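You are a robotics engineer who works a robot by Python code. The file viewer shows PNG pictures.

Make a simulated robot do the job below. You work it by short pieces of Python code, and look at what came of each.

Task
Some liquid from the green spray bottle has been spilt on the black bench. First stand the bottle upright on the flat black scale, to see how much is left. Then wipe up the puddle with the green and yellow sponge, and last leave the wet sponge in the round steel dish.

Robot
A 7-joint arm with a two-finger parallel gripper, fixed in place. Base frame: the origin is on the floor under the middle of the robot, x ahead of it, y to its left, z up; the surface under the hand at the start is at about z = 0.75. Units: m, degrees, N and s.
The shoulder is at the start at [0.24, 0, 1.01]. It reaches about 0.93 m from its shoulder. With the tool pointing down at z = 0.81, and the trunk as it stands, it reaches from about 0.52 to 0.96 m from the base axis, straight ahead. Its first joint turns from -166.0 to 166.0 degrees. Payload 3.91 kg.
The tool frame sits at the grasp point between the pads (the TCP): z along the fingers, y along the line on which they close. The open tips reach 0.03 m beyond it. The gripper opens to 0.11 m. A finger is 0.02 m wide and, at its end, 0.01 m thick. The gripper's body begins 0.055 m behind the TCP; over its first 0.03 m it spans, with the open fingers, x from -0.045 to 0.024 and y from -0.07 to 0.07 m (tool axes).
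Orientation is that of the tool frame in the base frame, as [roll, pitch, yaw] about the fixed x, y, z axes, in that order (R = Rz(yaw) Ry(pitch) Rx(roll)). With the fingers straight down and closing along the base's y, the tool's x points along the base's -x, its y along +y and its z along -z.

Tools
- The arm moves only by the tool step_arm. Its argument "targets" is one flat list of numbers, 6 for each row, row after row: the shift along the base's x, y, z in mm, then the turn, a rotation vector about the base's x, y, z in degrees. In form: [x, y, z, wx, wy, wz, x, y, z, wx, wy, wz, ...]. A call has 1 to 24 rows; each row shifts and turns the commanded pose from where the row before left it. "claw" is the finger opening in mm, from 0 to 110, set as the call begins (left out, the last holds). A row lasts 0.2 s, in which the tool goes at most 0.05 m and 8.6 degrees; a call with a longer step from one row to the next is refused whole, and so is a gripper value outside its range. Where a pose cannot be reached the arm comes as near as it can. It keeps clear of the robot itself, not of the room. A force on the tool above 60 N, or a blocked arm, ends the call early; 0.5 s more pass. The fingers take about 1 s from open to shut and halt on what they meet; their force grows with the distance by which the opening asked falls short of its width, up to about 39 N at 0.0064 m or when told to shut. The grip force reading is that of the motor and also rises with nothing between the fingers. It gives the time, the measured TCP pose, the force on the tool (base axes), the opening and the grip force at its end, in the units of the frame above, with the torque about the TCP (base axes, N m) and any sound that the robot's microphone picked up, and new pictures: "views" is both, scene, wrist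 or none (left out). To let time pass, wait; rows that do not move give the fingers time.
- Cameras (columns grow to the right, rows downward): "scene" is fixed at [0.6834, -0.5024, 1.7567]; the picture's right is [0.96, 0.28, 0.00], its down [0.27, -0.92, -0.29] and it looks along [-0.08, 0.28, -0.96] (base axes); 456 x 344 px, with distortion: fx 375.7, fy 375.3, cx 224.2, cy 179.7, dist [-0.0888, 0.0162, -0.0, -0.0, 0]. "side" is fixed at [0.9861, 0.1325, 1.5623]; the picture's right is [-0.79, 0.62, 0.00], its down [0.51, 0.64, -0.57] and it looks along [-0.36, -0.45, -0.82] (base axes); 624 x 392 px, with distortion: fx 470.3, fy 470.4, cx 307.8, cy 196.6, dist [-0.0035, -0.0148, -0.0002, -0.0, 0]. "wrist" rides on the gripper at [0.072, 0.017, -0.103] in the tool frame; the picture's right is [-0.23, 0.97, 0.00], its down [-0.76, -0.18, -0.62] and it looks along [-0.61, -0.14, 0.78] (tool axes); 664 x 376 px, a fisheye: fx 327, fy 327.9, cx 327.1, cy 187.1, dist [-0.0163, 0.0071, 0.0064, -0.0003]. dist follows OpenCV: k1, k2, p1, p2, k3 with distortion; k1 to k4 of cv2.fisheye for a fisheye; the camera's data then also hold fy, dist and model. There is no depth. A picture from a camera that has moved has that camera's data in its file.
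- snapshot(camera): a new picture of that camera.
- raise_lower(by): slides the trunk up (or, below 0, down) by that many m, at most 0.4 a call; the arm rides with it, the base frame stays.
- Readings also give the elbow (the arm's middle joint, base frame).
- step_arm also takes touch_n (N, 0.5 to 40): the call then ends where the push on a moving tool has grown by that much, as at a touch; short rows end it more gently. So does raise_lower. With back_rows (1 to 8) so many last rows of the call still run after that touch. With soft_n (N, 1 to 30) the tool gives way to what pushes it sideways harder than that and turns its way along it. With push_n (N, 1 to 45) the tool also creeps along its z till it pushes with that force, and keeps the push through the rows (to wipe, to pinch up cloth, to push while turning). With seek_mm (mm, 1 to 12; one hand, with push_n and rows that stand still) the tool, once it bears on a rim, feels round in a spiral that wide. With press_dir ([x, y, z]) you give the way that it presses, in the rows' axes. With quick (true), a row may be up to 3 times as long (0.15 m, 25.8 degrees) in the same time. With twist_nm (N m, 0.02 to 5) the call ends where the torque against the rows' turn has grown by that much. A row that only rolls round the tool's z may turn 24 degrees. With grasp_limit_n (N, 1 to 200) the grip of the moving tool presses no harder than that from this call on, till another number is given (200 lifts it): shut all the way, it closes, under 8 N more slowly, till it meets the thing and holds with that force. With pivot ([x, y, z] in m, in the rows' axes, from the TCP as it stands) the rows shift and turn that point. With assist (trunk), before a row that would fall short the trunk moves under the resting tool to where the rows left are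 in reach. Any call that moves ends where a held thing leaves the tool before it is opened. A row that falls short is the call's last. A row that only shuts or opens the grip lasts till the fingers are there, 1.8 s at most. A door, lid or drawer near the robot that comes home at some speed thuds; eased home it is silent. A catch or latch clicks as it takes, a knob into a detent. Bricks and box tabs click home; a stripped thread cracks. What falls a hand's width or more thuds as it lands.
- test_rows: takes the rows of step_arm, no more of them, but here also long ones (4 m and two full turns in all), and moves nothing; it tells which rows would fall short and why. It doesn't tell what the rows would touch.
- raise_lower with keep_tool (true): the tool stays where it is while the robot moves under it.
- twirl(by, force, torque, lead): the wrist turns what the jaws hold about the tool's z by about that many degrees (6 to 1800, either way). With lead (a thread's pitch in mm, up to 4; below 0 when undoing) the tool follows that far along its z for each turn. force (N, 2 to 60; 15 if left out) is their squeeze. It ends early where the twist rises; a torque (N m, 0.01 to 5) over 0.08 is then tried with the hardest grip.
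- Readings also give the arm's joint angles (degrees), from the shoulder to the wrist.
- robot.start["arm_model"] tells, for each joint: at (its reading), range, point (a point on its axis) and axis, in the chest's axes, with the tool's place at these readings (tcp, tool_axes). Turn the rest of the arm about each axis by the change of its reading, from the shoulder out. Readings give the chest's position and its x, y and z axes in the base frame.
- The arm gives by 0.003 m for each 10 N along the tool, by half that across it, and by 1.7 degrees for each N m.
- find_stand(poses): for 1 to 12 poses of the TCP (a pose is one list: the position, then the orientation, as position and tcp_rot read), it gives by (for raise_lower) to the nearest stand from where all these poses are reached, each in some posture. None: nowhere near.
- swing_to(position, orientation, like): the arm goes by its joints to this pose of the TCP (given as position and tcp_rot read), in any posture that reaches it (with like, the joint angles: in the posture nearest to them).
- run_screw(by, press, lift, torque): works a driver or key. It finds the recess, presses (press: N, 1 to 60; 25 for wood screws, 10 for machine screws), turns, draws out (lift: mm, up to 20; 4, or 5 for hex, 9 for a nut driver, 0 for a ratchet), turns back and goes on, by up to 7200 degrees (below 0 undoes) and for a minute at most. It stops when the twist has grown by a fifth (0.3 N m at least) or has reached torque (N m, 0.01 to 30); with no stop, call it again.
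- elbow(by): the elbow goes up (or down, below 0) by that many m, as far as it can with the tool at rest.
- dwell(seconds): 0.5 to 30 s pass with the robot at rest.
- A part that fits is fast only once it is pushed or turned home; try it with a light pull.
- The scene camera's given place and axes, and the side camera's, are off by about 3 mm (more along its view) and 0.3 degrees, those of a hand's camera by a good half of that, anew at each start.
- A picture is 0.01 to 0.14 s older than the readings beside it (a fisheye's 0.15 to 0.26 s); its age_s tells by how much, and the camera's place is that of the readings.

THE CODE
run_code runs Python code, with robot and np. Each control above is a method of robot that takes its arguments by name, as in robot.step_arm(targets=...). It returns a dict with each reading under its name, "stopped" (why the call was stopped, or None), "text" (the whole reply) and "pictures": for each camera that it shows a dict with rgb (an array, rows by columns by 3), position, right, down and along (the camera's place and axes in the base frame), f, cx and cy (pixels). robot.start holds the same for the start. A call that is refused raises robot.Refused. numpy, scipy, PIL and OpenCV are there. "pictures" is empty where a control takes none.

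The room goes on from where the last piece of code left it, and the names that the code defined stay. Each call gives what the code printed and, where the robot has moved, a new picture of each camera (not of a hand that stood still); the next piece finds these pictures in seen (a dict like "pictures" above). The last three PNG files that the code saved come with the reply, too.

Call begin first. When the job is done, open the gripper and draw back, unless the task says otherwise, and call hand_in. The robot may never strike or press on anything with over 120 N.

Request:
begin()

```text
The code runs in /workdir/runs/start0.
time_s: 0.0
position: [0.3221, -0.4534, 1.0604]
tcp_rot: [179.9, 0.1, -179.9]
wrist_force: [0.9, -1.0, -0.1]
moment: [-0.02, 0.03, 0.02]
opening: 0.11
gripper_force: 0.1
joint angles: [30.2, 102.3, 62.0, 97.8, -107.6, -115.2, -135.1]
elbow: [0.5256, -0.2011, 1.1031]
trunk travel left (down, up): [-0.525, 0.157]
chest position: [0.1404, -0.0002, 1.0093]
chest axes: [[1.0, 0.0004, 0.0], [-0.0004, 1.0, 0.0], [0.0, 0.0, 1.0]]
at 0 s; pictures: scene, wrist, side
```

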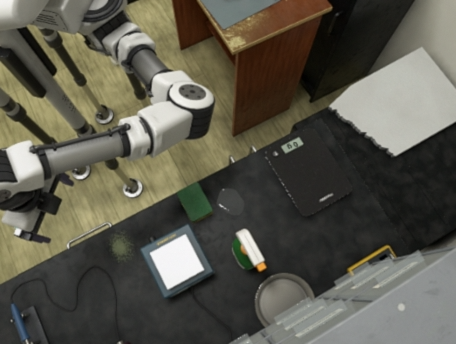

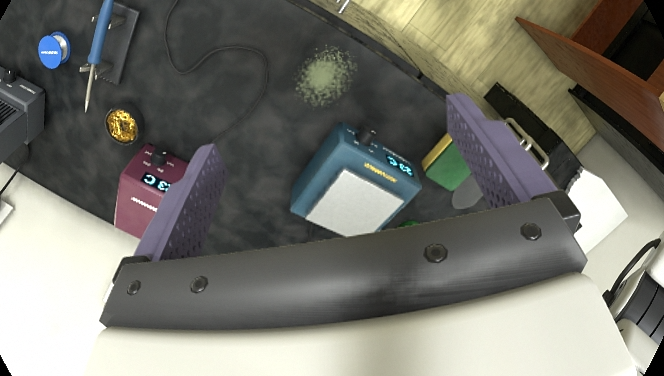

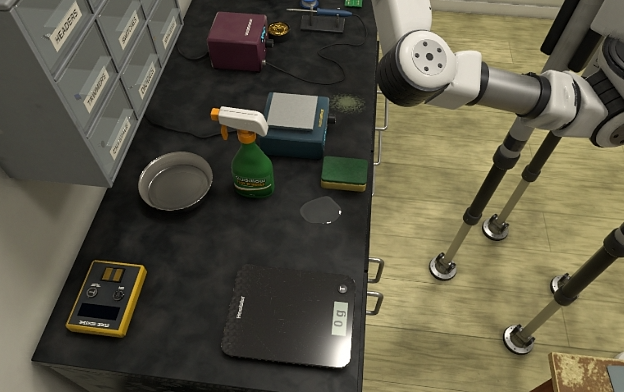

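```python
import cv2, numpy as np
from PIL import Image
s=robot.start
print(s.keys())
for k,v in s['pictures'].items():
    print(k,{a:(b if a!='rgb' else b.shape) for a,b in v.items()})
print(s['arm_model'])
print(s['text'])
def up(img,box,sc,name):
    x0,y0,x1,y1=box
    im=Image.fromarray(img).crop(box).resize((int((x1-x0)*sc),int((y1-y0)*sc)),Image.BICUBIC); im.save(name)
up(s['pictures']['side']['rgb'],(110,70,410,380),3.5,'a.png')
up(s['pictures']['scene']['rgb'],(130,110,400,344),4,'b.png')
```

```text
dict_keys(['stopped', 'text', 'time_s', 'position', 'tcp_rot', 'wrist_force', 'moment', 'opening', 'gripper_force', 'joint angles', 'elbow', 'trunk travel left (down, up)', 'chest position', 'chest axes', 'pictures', 'arm_model'])
scene {'position': array([ 0.6834, -0.5024,  1.7567]), 'right': array([0.9605, 0.2781, 0.    ]), 'down': array([ 0.2664, -0.9199, -0.2878]), 'along': array([-0.08  ,  0.2764, -0.9577]), 'f': 375.7, 'cx': 224.2, 'cy': 179.7, 'fy': 375.3, 'dist': array([-0.0888,  0.0162, -0.    , -0.    ,  0.    ]), 'model': 'radial', 'age_s': 0.123, 'rgb': (344, 456, 3)}
wrist {'position': array([ 0.2497, -0.4359,  1.1644]), 'right': array([2.250e-01, 9.744e-01, 3.000e-04]), 'down': array([ 0.7612, -0.176 ,  0.6242]), 'along': array([ 0.6082, -0.1402, -0.7813]), 'f': 327.0, 'cx': 327.1, 'cy': 187.1, 'fy': 327.9, 'dist': array([-0.0163,  0.0071,  0.0064, -0.0003]), 'model': 'fisheye', 'age_s': 0.168, 'rgb': (376, 664, 3)}
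side {'position': array([0.9861, 0.1325, 1.5623]), 'right': array([-0.7856,  0.6188,  0.    ]), 'down': array([ 0.5064,  0.6428, -0.5748]), 'along': array([-0.3556, -0.4515, -0.8183]), 'f': 470.3, 'cx': 307.8, 'cy': 196.6, 'fy': 470.4, 'dist': array([-0.0035, -0.0148, -0.0002, -0.    ,  0.    ]), 'model': 'radial', 'age_s': 0.111, 'rgb': (392, 624, 3)}
{'at': [30.24, 102.31, 62.02, 97.78, -107.57, -115.17, -135.09], 'range': [[-164.0, 164.0], [-66.0, 124.0], [-147.0, 147.0], [2.0, 147.0], [-164.0, 164.0], [-115.0, 115.0], [-172.0, 172.0]], 'point': [[0.1, 0.0, 0.1], [0.1, 0.0, 0.0], [0.1912, -0.0531, 0.023], [0.3851, -0.2023, 0.0929], [0.3383, -0.2965, 0.1516], [0.1815, -0.4531, 0.2557], [0.1815, -0.4531, 0.1857]], 'axis': [[0.0, 0.0, -1.0], [-0.5036, -0.8639, 0.0], [0.8441, -0.492, 0.2132], [-0.0737, -0.5002, -0.8628], [-0.6405, -0.6394, 0.4254], [-0.7065, 0.7077, 0.0], [-0.0001, -0.0001, -1.0]], 'slides': [False, False, False, False, False, False, False], 'tcp': [0.1815, -0.4531, 0.0507], 'tool_axes': [[-1.0, -0.0007, 0.0001], [-0.0007, 1.0, -0.0001], [-0.0001, -0.0001, -1.0]]}
time_s: 0.0
position: [0.3221, -0.4534, 1.0604]
tcp_rot: [179.9, 0.1, -179.9]
wrist_force: [0.9, -1.0, -0.1]
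moment: [-0.02, 0.03, 0.02]
opening: 0.11
gripper_force: 0.1
joint angles: [30.2, 102.3, 62.0, 97.8, -107.6, -115.2, -135.1]
elbow: [0.5256, -0.2011, 1.1031]
trunk travel left (down, up): [-0.525, 0.157]
chest position: [0.1404, -0.0002, 1.0093]
chest axes: [[1.0, 0.0004, 0.0], [-0.0004, 1.0, 0.0], [0.0, 0.0, 1.0]]
at 0 s; pictures: a.png, b.png
```

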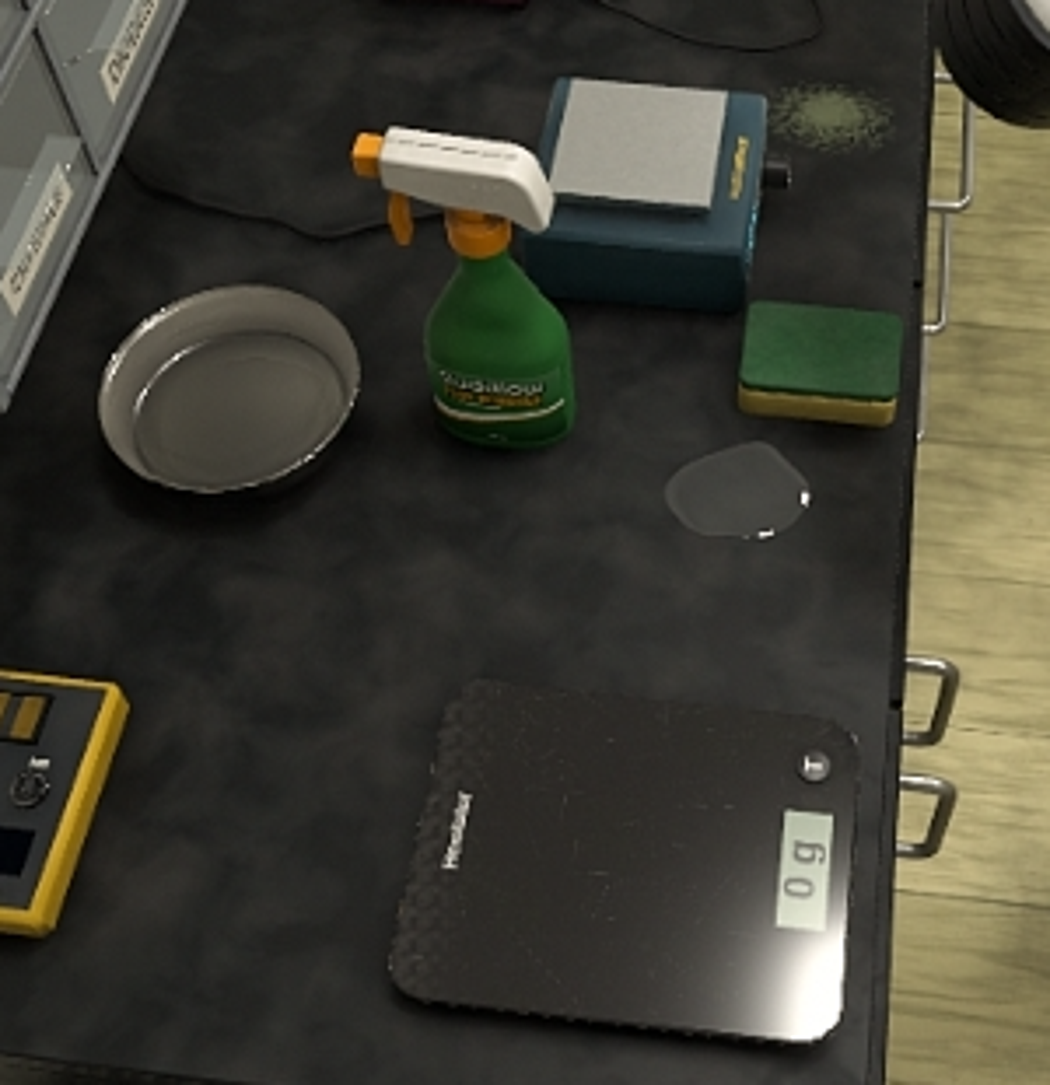

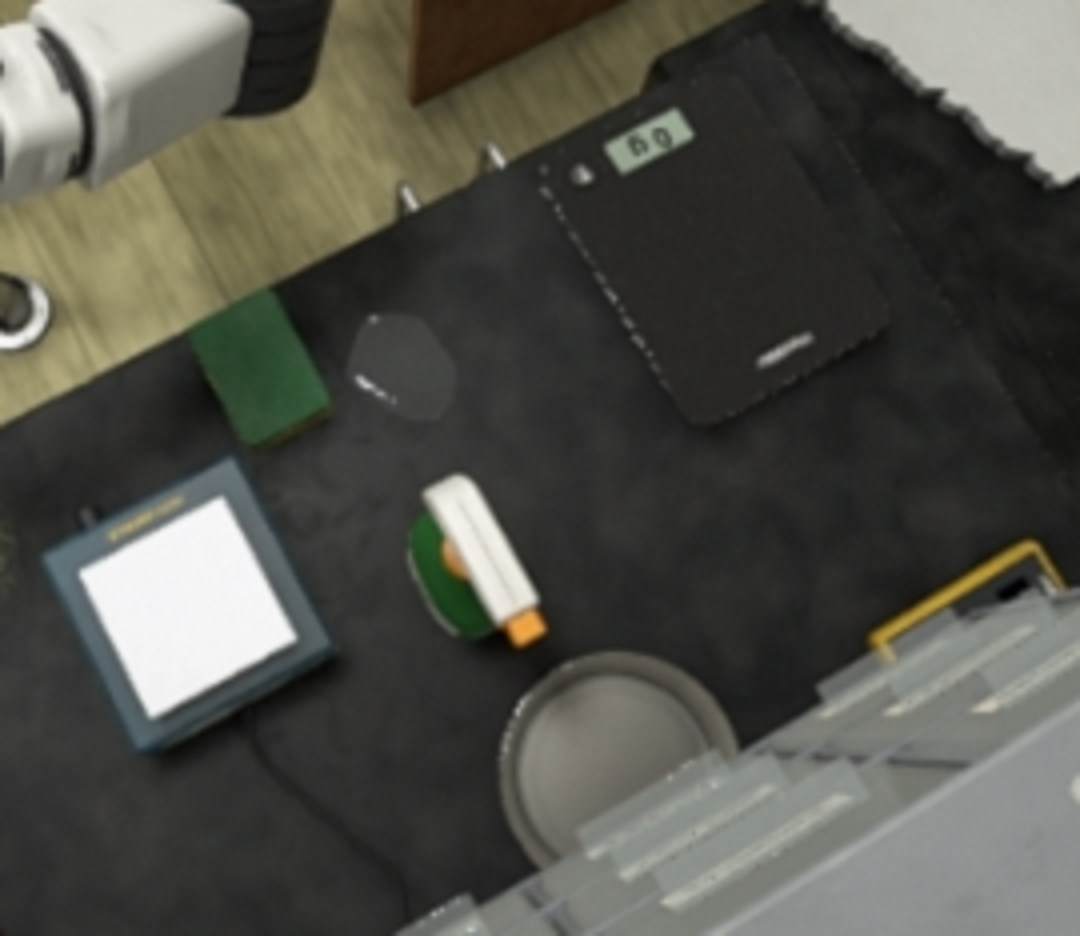

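```python
from scipy.spatial.transform import Rotation as Rot
def camK(c):
    return np.array([[c['f'],0,c['cx']],[0,c.get('fy',c['f']),c['cy']],[0,0,1.]])
def camR(c): return np.array([c['right'],c['down'],c['along']])
def ray(c,u,v):
    p=np.array([[[u,v]]],float)
    if c['model']=='fisheye':
        x=(u-c['cx'])/c['f']; y=(v-c['cy'])/c['fy']; td=np.hypot(x,y); k=c['dist']; th=td
        for i in range(20):
            th=td/(1+k[0]*th**2+k[1]*th**4+k[2]*th**6+k[3]*th**8)
        d=np.array([np.sin(th)*x/max(td,1e-9),np.sin(th)*y/max(td,1e-9),np.cos(th)])
    else:
        q=cv2.undistortPoints(p,camK(c),np.array(c['dist'],float))[0,0]; d=np.array([q[0],q[1],1])
    d=camR(c).T@d
    return np.array(c['position']),d/np.linalg.norm(d)
def proj(c,P):
    P=np.atleast_2d(np.array(P,float)); q=(P-c['position'])@camR(c).T
    if c['model']=='fisheye':
        r=np.hypot(q[:,0],q[:,1]); th=np.arctan2(r,q[:,2]); k=c['dist']
        td=th*(1+k[0]*th**2+k[1]*th**4+k[2]*th**6+k[3]*th**8)
        return np.c_[c['cx']+c['f']*td*q[:,0]/r, c['cy']+c['fy']*td*q[:,1]/r]
    return cv2.projectPoints(q,np.zeros(3),np.zeros(3),camK(c),np.array(c['dist'],float))[0][:,0]
def onz(c,u,v,z):
    o,d=ray(c,u,v); return o+d*(z-o[2])/d[2]
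def tri(*obs):
    A=np.zeros((3,3));b=np.zeros(3);rs=[]
    for c,u,v in obs:
        o,d=ray(c,u,v);M=np.eye(3)-np.outer(d,d);A+=M;b+=M@o;rs.append((o,M))
    P=np.linalg.solve(A,b)
    return P,[float(np.linalg.norm(M@(P-o))) for o,M in rs]
np.set_printoptions(precision=4,suppress=True)
S0=s['pictures']['scene'];D0=s['pictures']['side'];W0=s['pictures']['wrist']
def A(u,v): return (D0,110+(u+.5)/3.5-.5,70+(v+.5)/3.5-.5)
def B(u,v): return (S0,130+(u+.5)/4-.5,110+(v+.5)/4-.5)
for n,a,b in [('nozzle',(367,143),(526,628)),('head rear',(533,165),(448,490)),('head front top',(390,133),(516,610)),('tare',(815,766),(581,175)),('display',(805,870),(650,141)),('logo',(457,830),(785,351)),
  ('puddle',(738,490),(402,366)),('sponge c1',(900,397),(271,291)),('sponge c2',(740,384),(330,402)),('sponge c3',(750,302),(250,446)),('sponge c4',(903,314),(190,330)),
  ('plate1',(712,208),(224,496)),('plate2',(552,193),(297,639)),('plate3',(570,80),(152,719)),('plate4',(727,92),(80,570)),('dish',(230,388),(620,770))]:
    print(n,*tri(A(*a),B(*b)))
for n,a in [('edge1',(930,60)),('edge2',(885,1000)),('bottle base',(502,440))]:
    print(n,onz(*A(*a),0.75))
```

```text
nozzle [ 0.744  -0.435   0.9765] [0.0021289928575232066, 0.0021289928575231663]
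head rear [ 0.6858 -0.3765  0.9711] [0.0010249242500657075, 0.0010249242500656114]
head front top [ 0.7352 -0.4278  0.9833] [0.0009343108064483004, 0.0009343108064480526]
tare [ 0.7173 -0.1051  0.7712] [0.0014307795994887573, 0.001430779599488651]
display [ 0.7578 -0.0662  0.7711] [0.0010163867095182673, 0.0010163867095180966]
logo [ 0.8819 -0.1902  0.7718] [0.0015577401877822131, 0.0015577401877822387]
puddle [ 0.6342 -0.2692  0.7572] [0.0019332958370671133, 0.0019332958370670463]
sponge c1 [ 0.5334 -0.2484  0.7851] [0.0016650514119433484, 0.0016650514119434373]
sponge c2 [ 0.5973 -0.3127  0.7851] [0.00256946421760909, 0.002569464217608982]
sponge c3 [ 0.5553 -0.3557  0.7889] [0.001877092494580026, 0.0018770924945801608]
sponge c4 [ 0.4913 -0.2912  0.7898] [0.0005937308946903708, 0.0005937308946904052]
plate1 [ 0.5546 -0.3966  0.8368] [0.0005851126875974818, 0.0005851126875974314]
plate2 [ 0.6226 -0.4665  0.8363] [0.0004248557361930926, 0.0004248557361932466]
plate3 [ 0.556  -0.5364  0.8393] [0.0026115738184719008, 0.0026115738184720127]
plate4 [ 0.4861 -0.4653  0.8407] [0.0018761316514579057, 0.001876131651457835]
dish [ 0.837  -0.4874  0.7956] [0.003951221052646242, 0.00395122105264606]
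edge1 [ 0.2894 -0.4763  0.75  ]
edge2 [0.7647 0.0023 0.75  ]
bottle base [ 0.722  -0.3898  0.75  ]
at 0 s; pictures: none, as the robot has not moved
```

```python
up(D0['rgb'],(0,0,260,240),4,'a.png')
up(S0['rgb'],(216,200,456,344),4.5,'b.png')
U=np.array([1,1,0])/2**.5; V=np.array([1,-1,0])/2**.5
def uv(P): P=np.array(P); return np.array([P@U,P@V,P[2]])
def xyz(u,v,z): return u*U+v*V+np.array([0,0,z])
def ortho(c,z,ur,vr,res=0.001):
    us=np.arange(ur[0],ur[1],res); vs=np.arange(vr[0],vr[1],res)
    UU,VV=np.meshgrid(us,vs)
    P=UU.reshape(-1,1)*U+VV.reshape(-1,1)*V+np.array([0,0,z])
    p=proj(c,P).reshape(len(vs),len(us),2).astype(np.float32)
    return cv2.remap(c['rgb'],p[...,0],p[...,1],cv2.INTER_CUBIC)
o=np.vstack([ortho(S0,.755,(-.2,.7),(.5,1.1)),ortho(D0,.755,(-.2,.7),(.5,1.1))])
Image.fromarray(o).save('c.png')
```

```text
at 0 s; pictures: a.png, b.png, c.png
```

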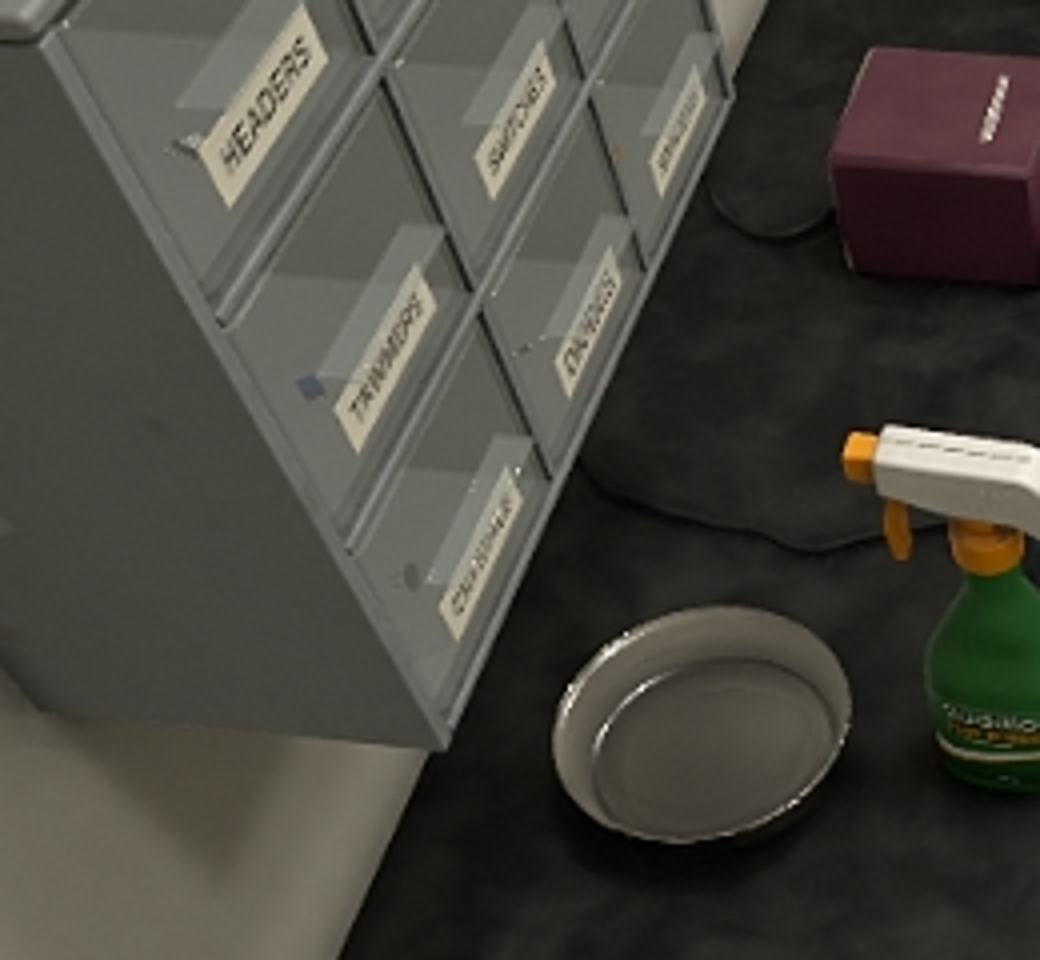

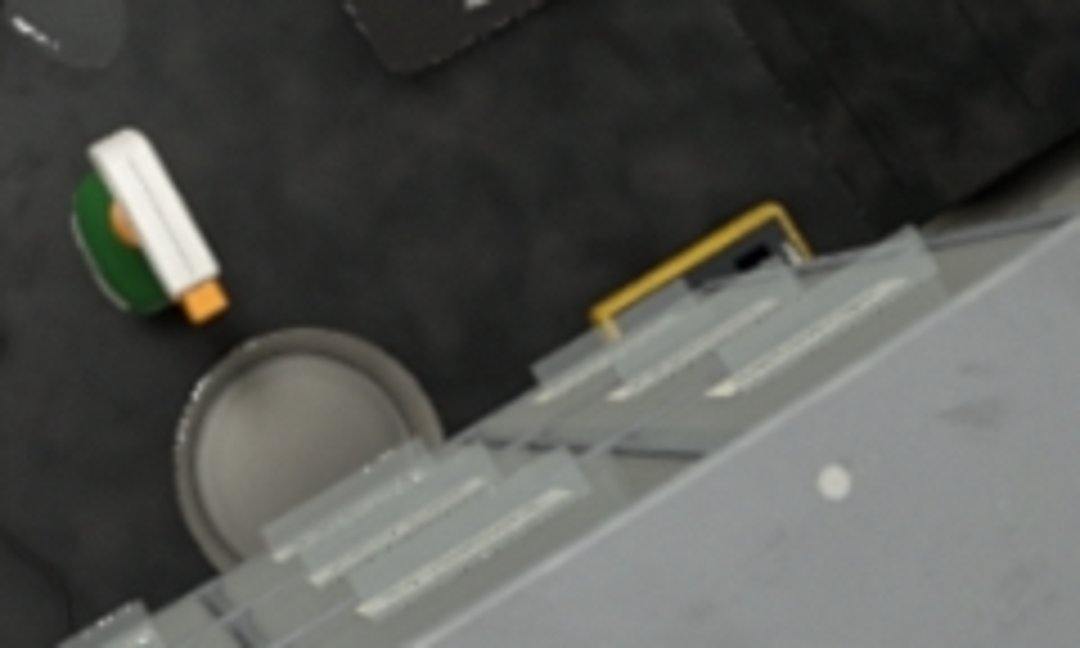

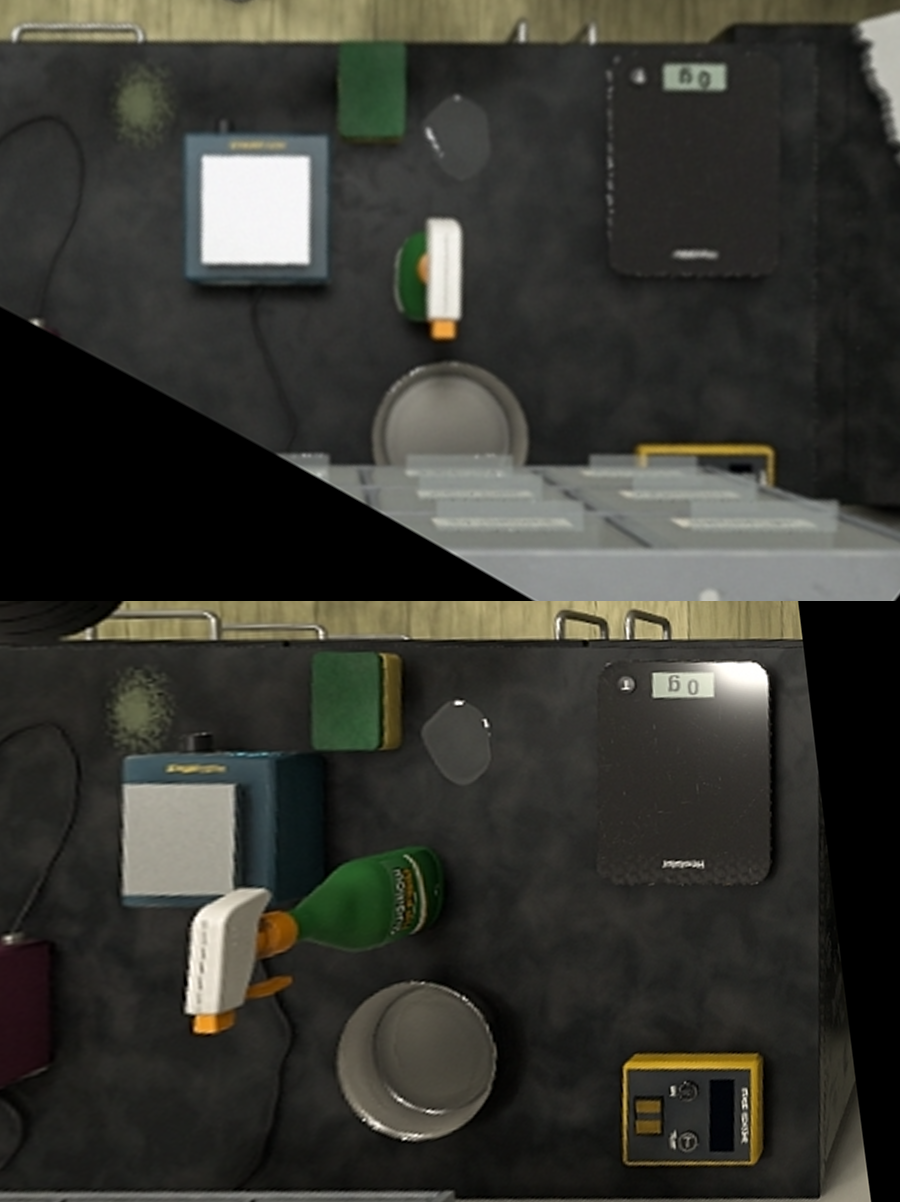

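```python
last=dict(s)
def Rof(r): return Rot.from_euler('xyz',r['tcp_rot'],degrees=True)
def Rtool(lean=0,yaw=0,side=0):
    # lean>0: fingers point inward (+V); tool x=-V, y=U at zero
    R0=Rot.from_matrix(np.array([-V,U,[0,0,-1]]).T)
    return Rot.from_rotvec([0,0,np.radians(yaw)])*Rot.from_rotvec(np.radians(side)*V)*Rot.from_rotvec(-np.radians(lean)*U)*R0
print(Rtool(30).apply([0,0,1])@V)
def rows_to(p,R=None,step=0.03,ang=6,p0=None,R0=None,smooth=True):
    p0=np.array(last['position']) if p0 is None else np.array(p0); R0=Rof(last) if R0 is None else R0
    d=np.array(p)-p0
    w=np.zeros(3) if R is None else np.degrees((R*R0.inv()).as_rotvec())
    n=max(1,int(np.ceil(max(np.linalg.norm(d)/step,np.linalg.norm(w)/ang))))
    wt=np.ones(n)
    if smooth and n>=2: wt=np.r_[0.33,0.67,np.ones(n-1),0.67,0.33]; wt=wt/wt.sum()
    else: wt=wt/n
    return [list(np.r_[d*1000*k,w*k]) for k in wt]
def show(r):
    print('t',r['time_s'],'uvz',uv(r['position']),'rot',r['tcp_rot'],'F',r['wrist_force'],'M',r['moment'],'open',r['opening'],'g',r['gripper_force'],'\n  q',r['joint angles'],'elbow',uv(r['elbow']),'stop',r['stopped'])
    known=('time_s','position','tcp_rot','wrist_force','moment','opening','gripper_force','joint angles','elbow','trunk travel','chest','at ')
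    for l in r['text'].split('\n'):
        if not l.startswith(known): print('  >>',l)
def run(rows,quiet=False,**kw):
    global last
    for i in range(0,len(rows),24):
        r=robot.step_arm(targets=[float(x) for row in rows[i:i+24] for x in row],**kw); last=r
        if r['stopped']: break
    if not quiet: show(r)
    return r
def test(rows):
    print(robot.test_rows(targets=[float(x) for row in rows for x in row])['text'])
def goto(p,R=None,step=0.03,ang=6,**kw): return run(rows_to(p,R,step,ang),**kw)
def path(wps,step=1,ang=200):
    p0=np.array(last['position']);R0=Rof(last);rows=[]
    for p,R in wps:
        rows+=rows_to(p,R,step,ang,p0,R0,smooth=False); p0=p;R0=R if R is not None else R0
    return rows
test(path([(xyz(.22,.62,1.08),Rtool()),(xyz(.22,.787,1.06),Rtool()),(xyz(.22,.787,.96),Rtool()),(xyz(.22,.787,1.02),Rtool()),(xyz(.49,.68,1.02),Rtool()),(xyz(.49,.68,.98),Rtool()),(xyz(.49,.68,1.08),Rtool()),(xyz(.17,.6,1.08),Rtool()),(xyz(.17,.6,.79),Rtool()),(xyz(.26,.64,.79),Rtool()),(xyz(.25,.8,.86),Rtool(40)),(xyz(.25,.93,.8),Rtool(40))]))
```

```text
0.4999999999999999
every row is in reach
at 0 s; pictures: scene, wrist, side
```

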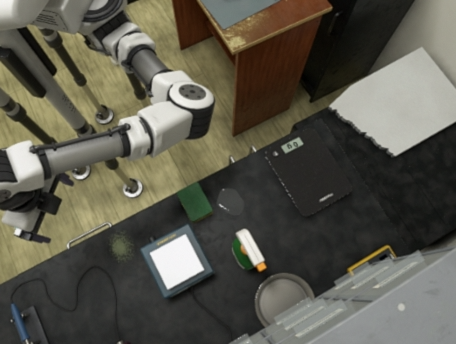

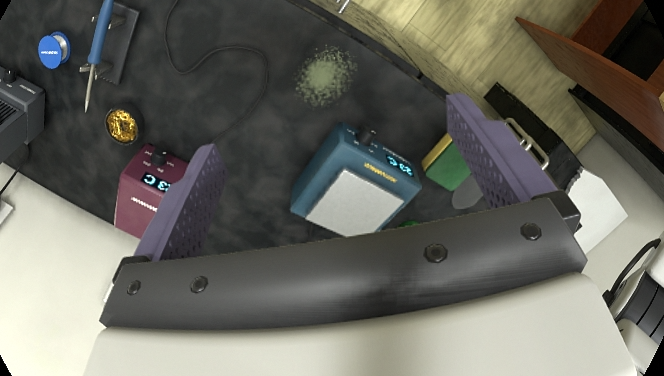

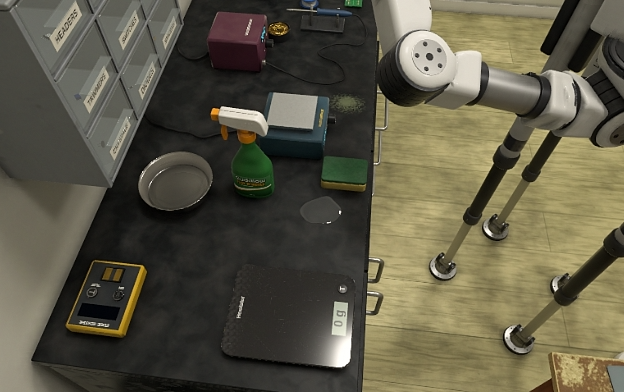

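```python
goto(xyz(.1,.6,1.08),Rtool());goto(xyz(.22,.70,1.08),Rtool())
```

```text
t 2.6 uvz [0.1008 0.5991 1.0801] rot [-179.8, -0.1, 134.7] F [0.0, -0.5, -0.3] M [-0.01, 0.02, -0.03] open 0.11 g 0.0 
  q [-1.3, 111.3, 64.9, 100.3, -117.1, -108.8, -63.2] elbow [0.3863 0.42   1.1544] stop None
  >> joints allow a turn about the tool's z of: [230.0, -110.0]
t 4.9 uvz [0.2162 0.699  1.0796] rot [179.8, 0.0, 135.4] F [0.5, -1.2, 0.0] M [-0.01, 0.0, -0.04] open 0.11 g 0.1 
  q [-3.6, 111.0, 72.3, 79.9, -108.8, -110.1, -38.3] elbow [0.3982 0.4155 1.15  ] stop None
  >> joints allow a turn about the tool's z of: [210.0, -140.0]
at 5 s; pictures: scene, wrist, side
```

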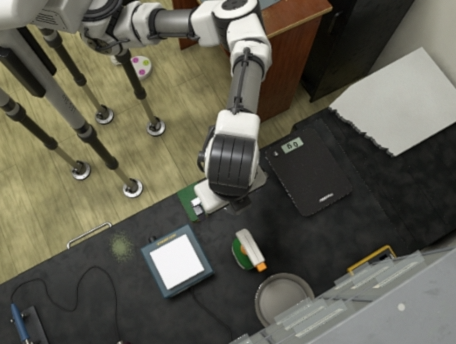

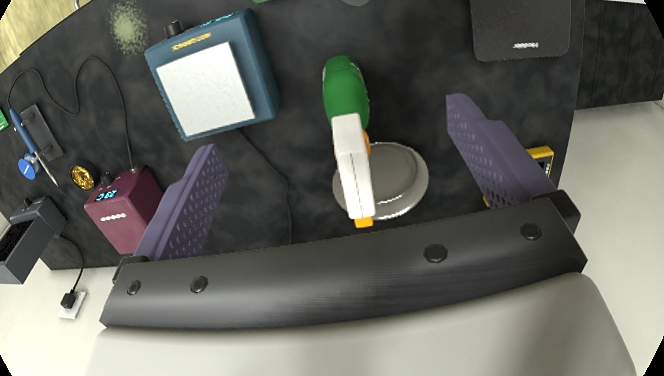

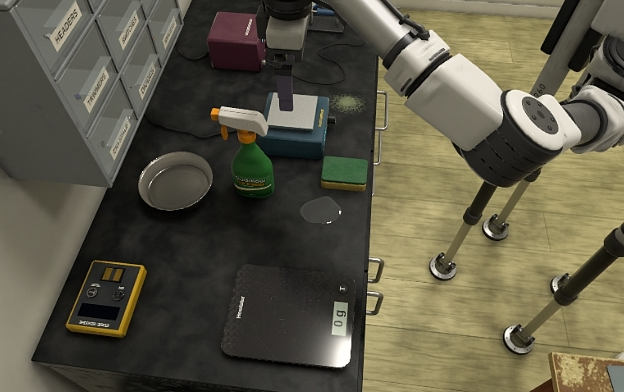

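```python
last=robot.dwell(seconds=0.5);show(last)
def snap(n): return robot.snapshot(camera=n)['pictures'][n]
W1=snap('wrist');D1=snap('side');S1=snap('scene')
up(W1['rgb'],(290,40,440,240),5,'a.png')
up(D1['rgb'],(190,90,300,210),8,'b.png')
up(S1['rgb'],(215,215,285,285),12,'c.png')
print(W1['position'])
```

```text
t 5.4 uvz [0.2166 0.6993 1.0796] rot [179.8, 0.1, 135.4] F [0.5, 0.5, 0.7] M [0.03, 0.0, 0.01] open 0.11 g 0.0 
  q [-3.6, 111.0, 72.3, 79.9, -108.7, -110.1, -38.3] elbow [0.3982 0.4155 1.15  ] stop None
  >> mean force: [-0.03, -0.14, -0.22]
[ 0.6087 -0.2765  1.1833]
at 5 s; pictures: scene, wrist, side, a.png, b.png, c.png
```

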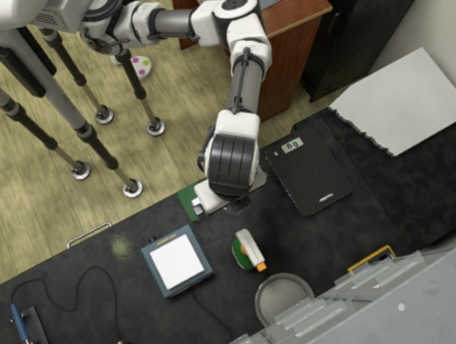

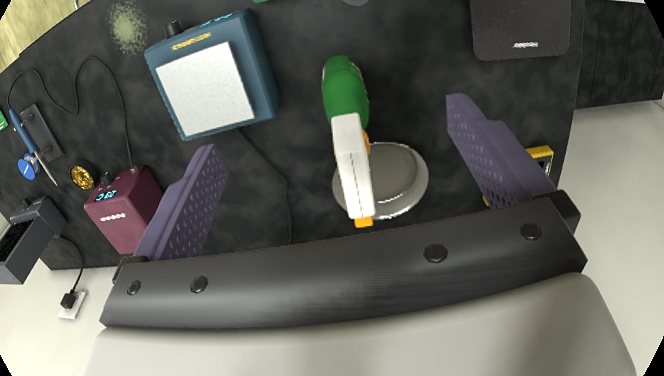

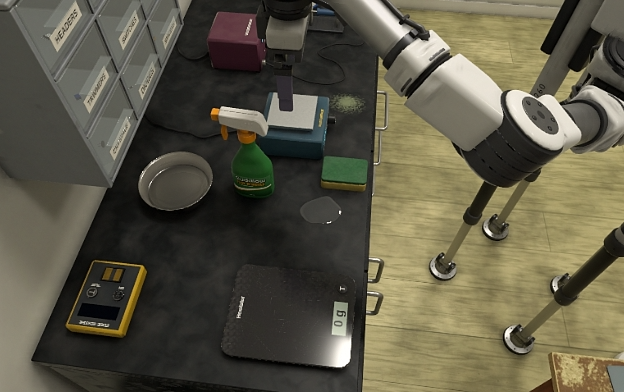

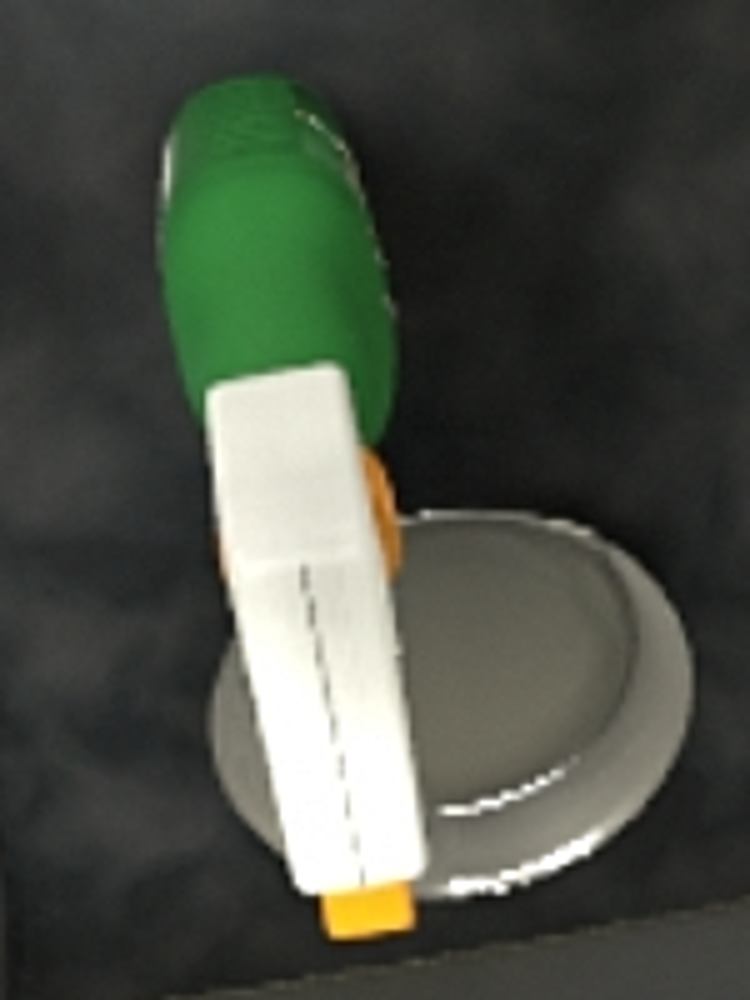

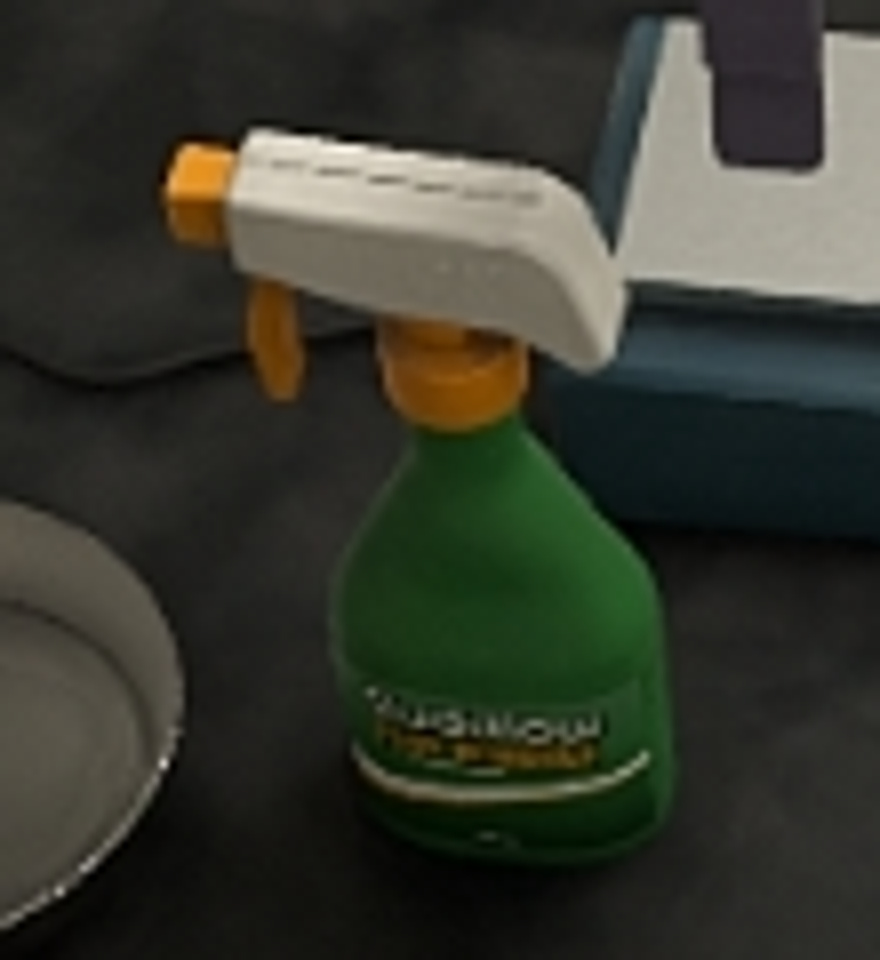

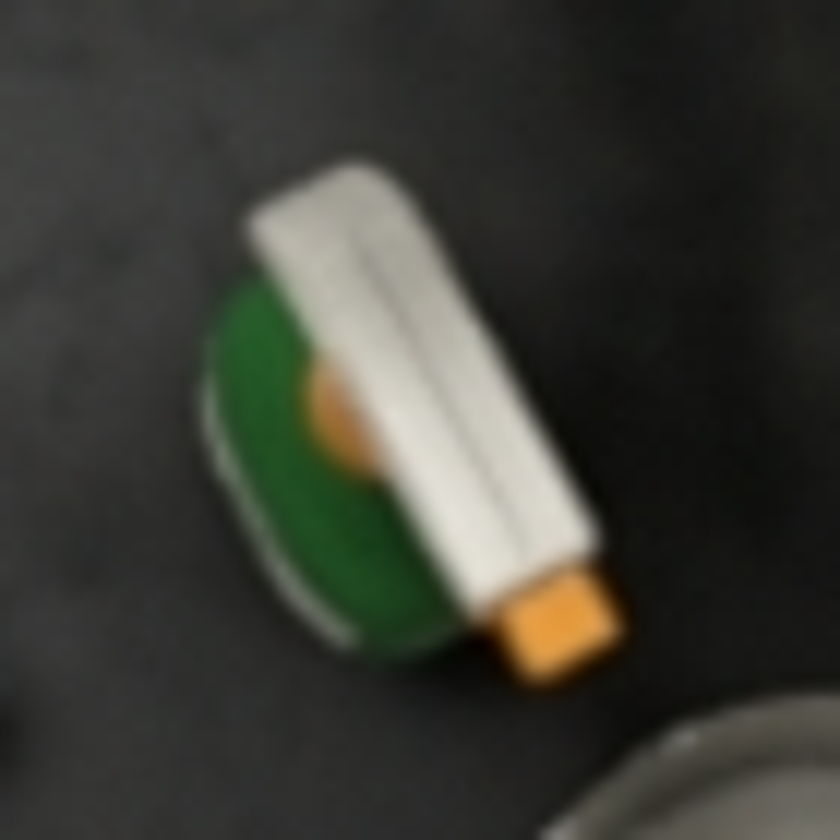

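```python
def Z(c,box,sc): return lambda u,v:(c,box[0]+(u+.5)/sc-.5,box[1]+(v+.5)/sc-.5)
a=Z(W1,(290,40),5);b=Z(D1,(190,90),8);c=Z(S1,(215,215),12)
for n,o in [('seam rear',[a(304,565),b(540,198),c(356,232)]),('seam front',[a(363,885),b(243,160),c(537,580)]),('front +u',[a(425,875),b(232,195),c(600,545)]),('front -u',[a(300,892),b(252,130),c(475,615)]),('nozzle tip',[a(372,935),b(175,165),c(583,657)]),('rear +u',[a(343,365),b(612,340)])]:
    P,e=tri(*o);print(n,uv(P),np.round(e,4), 'w+s',uv(tri(*o[:2])[0]))
def onu(c,x,y,u):
    o,d=ray(c,x,y); return o+d*(u-o@U)/(d@U)
for n,p in [('collar L',(380,360)),('collar R',(528,375)),('body L',(332,620)),('body R',(665,640)),('trigger tip',(283,398))]:
    print(n,uv(onu(*b(*p),0.218)))
for n,p in [('head side low',(450,318)),('head side top',(450,240)),('rear low',(590,372))]:
    print(n,uv(onu(*b(*p),0.23)))
for n,p in [('collar top',(452,385)),('collar bot',(452,430))]:
    print(n,uv(onu(*b(*p),0.234)))
print(uv(onz(*b(540,862),0.752)), uv(onz(*a(250,75),0.755)))
```

```text
seam rear [0.2218 0.7579 0.9783] [0.0015 0.0018 0.0017] w+s [0.2227 0.7583 0.9786]
seam front [0.2196 0.8241 0.9791] [0.0022 0.0016 0.0018] w+s [0.221  0.824  0.9801]
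front +u [0.2311 0.8239 0.9798] [0.0018 0.0016 0.001 ] w+s [0.2319 0.8238 0.9804]
front -u [0.2081 0.8246 0.9773] [0.0024 0.0018 0.0025] w+s [0.2098 0.8249 0.9782]
nozzle tip [0.2198 0.8393 0.9764] [0.0016 0.0017 0.0016] w+s [0.2205 0.8399 0.9765]
rear +u [0.2341 0.7424 0.948 ] [0.0018 0.0018] w+s [0.2341 0.7424 0.948 ]
collar L [0.218  0.8031 0.9179]
collar R [0.218  0.7685 0.9172]
body L [0.218  0.8279 0.8184]
body R [0.218  0.7424 0.823 ]
trigger tip [0.218  0.8284 0.9016]
head side low [0.23   0.7811 0.9473]
head side top [0.23   0.7784 0.9721]
rear low [0.23   0.7507 0.9336]
collar top [0.234  0.7818 0.9296]
collar bot [0.234  0.7835 0.9142]
[0.2403 0.7765 0.752 ] [0.2257 0.7438 0.755 ]
at 5 s; pictures: none, as the robot has not moved
```

```python
goto(xyz(.2215,.784,1.04),Rtool(yaw=-1),claw=70)
goto(xyz(.2215,.784,.971),Rtool(yaw=-1),step=0.015,touch_n=6)
last=robot.dwell(seconds=0.5);show(last)
D=snap('side');up(D['rgb'],(170,50,320,210),6,'a.png')
```

```text
t 7.1 uvz [0.2228 0.7838 1.0395] rot [-179.7, 0.1, 133.8] F [-0.1, -0.4, 0.0] M [0.01, 0.0, 0.04] open 0.0701 g 0.0 
  q [8.4, 107.9, 79.4, 59.7, -101.0, -107.6, -25.2] elbow [0.3473 0.4651 1.1287] stop None
  >> joints allow a turn about the tool's z of: [190.0, -150.0]
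t 10.4 uvz [0.2225 0.7842 0.9715] rot [180.0, -0.4, 133.7] F [-0.2, 0.9, 0.1] M [0.01, 0.02, 0.0] open 0.0701 g 0.0 
  q [6.0, 103.5, 82.5, 66.1, -99.7, -102.5, -27.8] elbow [0.3603 0.4628 1.0942] stop None
  >> joints allow a turn about the tool's z of: [200.0, -150.0]
t 11.0 uvz [0.2225 0.7843 0.9714] rot [180.0, -0.4, 133.7] F [0.3, -0.4, -0.1] M [0.0, 0.0, 0.01] open 0.0701 g 0.1 
  q [6.1, 103.5, 82.5, 66.0, -99.7, -102.5, -27.7] elbow [0.3586 0.4641 1.0963] stop None
  >> mean force: [0.34, 0.07, 0.08]
at 11 s; pictures: scene, wrist, side, a.png
```

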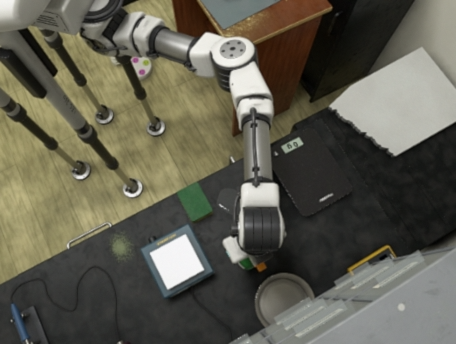

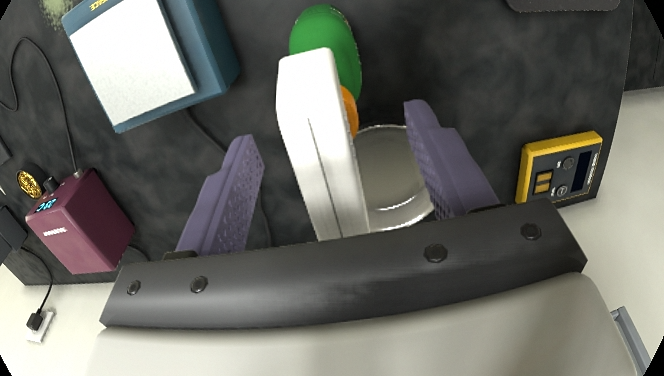

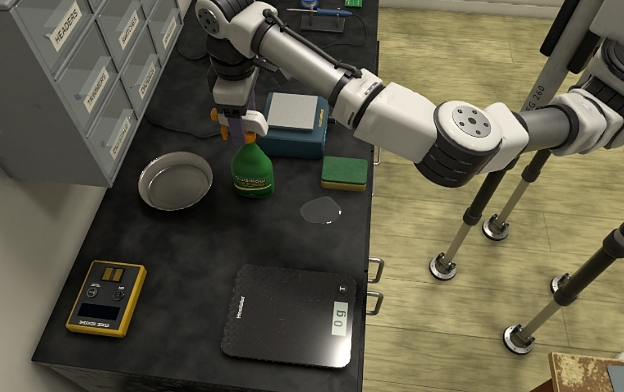

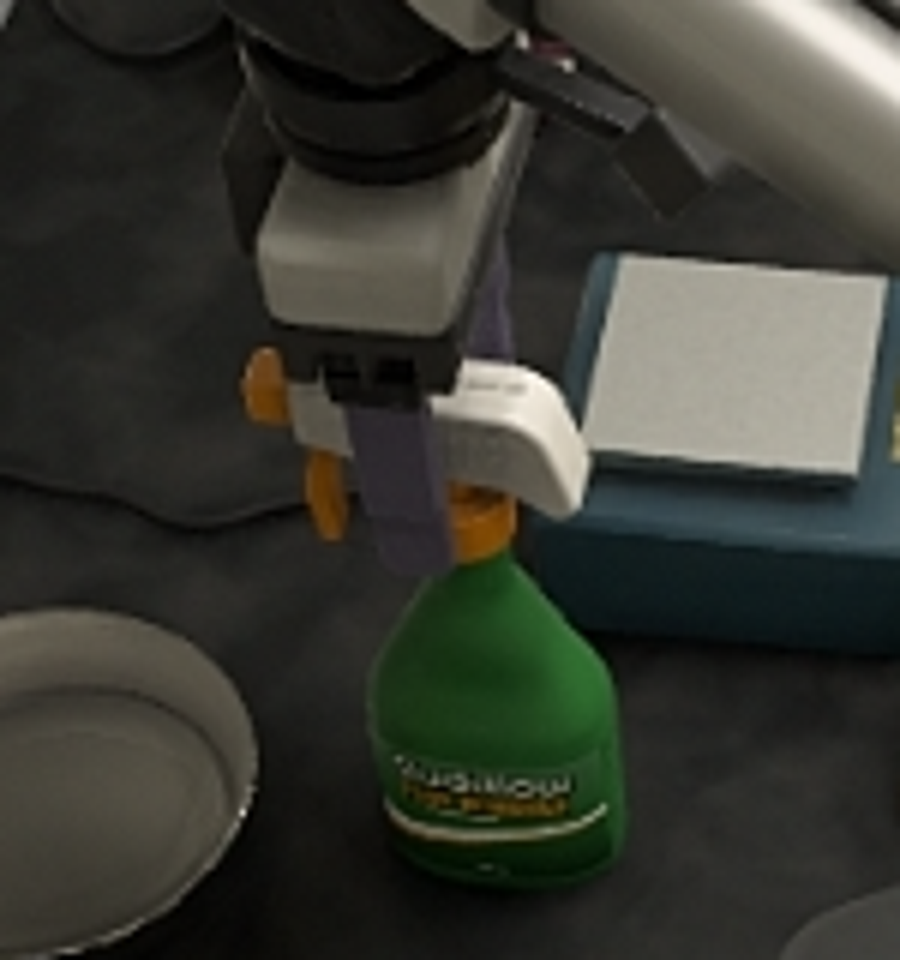

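```python
W=seen['wrist']
for p in [(310,118),(330,238)]:
    print(uv(onz(W,*p,0.979)))
print(uv(tri((W,310,118),a(304,565))[0]))
Z6=[0,0,0,0,0,0]
run([Z6]*4,claw=40)
W=snap('wrist');up(W['rgb'],(220,0,460,260),4,'a.png')
```

```text
[0.2233 0.7587 0.979 ]
[0.2159 0.8159 0.979 ]
[0.2224 0.7619 0.9713]
t 12.3 uvz [0.2222 0.7843 0.972 ] rot [179.7, -0.3, 133.9] F [0.0, 0.4, 0.4] M [-0.01, -0.02, -0.01] open 0.0402 g 0.0 
  q [6.0, 103.6, 82.6, 66.2, -99.6, -102.5, -28.1] elbow [0.3634 0.4632 1.0963] stop None
  >> mean force: [-0.02, -0.14, 0.06]
  >> joints allow a turn about the tool's z of: [200.0, -150.0]
at 12 s; pictures: scene, wrist, side, a.png
```

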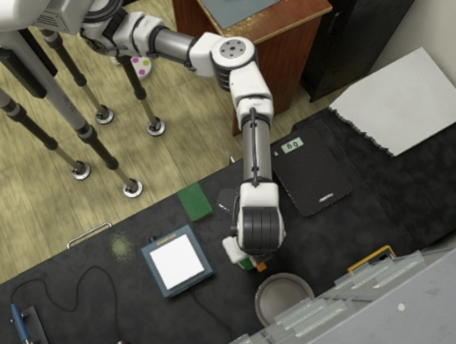

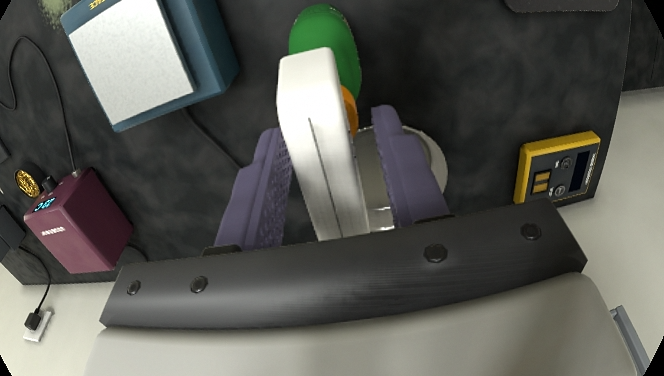

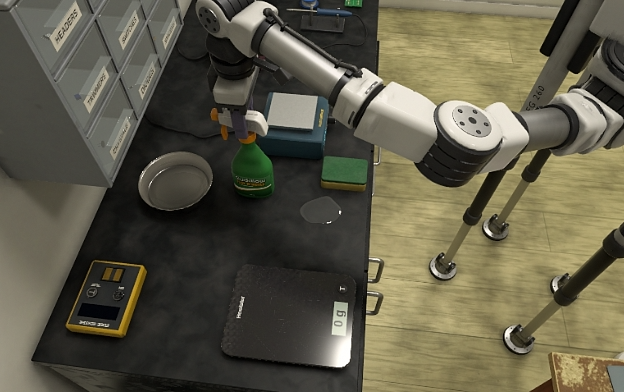

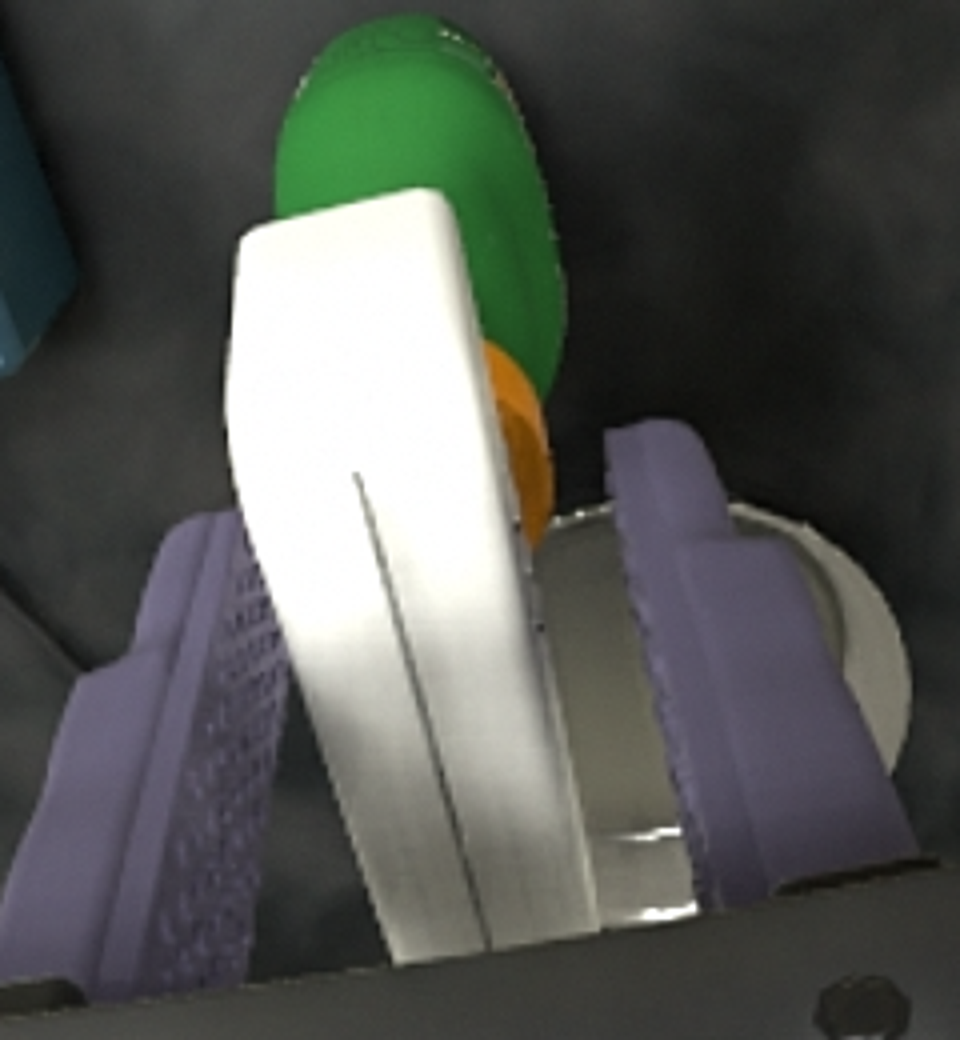

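```python
w=Z(W,(220,0),4)
for p in [(357,473),(490,948)]:
    print(uv(onz(*w(*p),0.978)))
pp=[uv(onz(*w(*p),0.978)) for p in [(357,473),(490,948)]]
uc=np.interp(.784,[pp[0][1],pp[1][1]],[pp[0][0],pp[1][0]]);print(uc,np.degrees(np.arctan2(pp[1][0]-pp[0][0],pp[1][1]-pp[0][1])))
goto(xyz(uc,.784,.971),Rtool(yaw=-1.5))
run([Z6]*6,claw=0,grasp_limit_n=30)
```

```text
[0.2235 0.7578 0.978 ]
[0.2219 0.8163 0.978 ]
0.22278849957995808 -1.600153878233562
t 12.8 uvz [0.2225 0.785  0.9721] rot [179.9, 0.2, 133.6] F [-0.6, 0.3, 0.8] M [0.0, -0.02, 0.0] open 0.0402 g 0.1 
  q [5.6, 103.4, 82.4, 66.8, -99.4, -102.0, -27.9] elbow [0.3642 0.4609 1.0957] stop None
  >> joints allow a turn about the tool's z of: [200.0, -150.0]
t 15.0 uvz [0.2227 0.7847 0.9722] rot [-179.6, 0.2, 133.5] F [-1.3, -0.1, 0.0] M [0.0, 0.15, -0.01] open 0.0238 g 26.7 
  q [5.5, 103.3, 82.1, 66.7, -99.6, -102.0, -27.8] elbow [0.3639 0.461  1.0937] stop None
  >> mean force: [-0.58, -0.29, 0.06]
  >> joints allow a turn about the tool's z of: [200.0, -150.0]
at 15 s; pictures: scene, wrist, side
```

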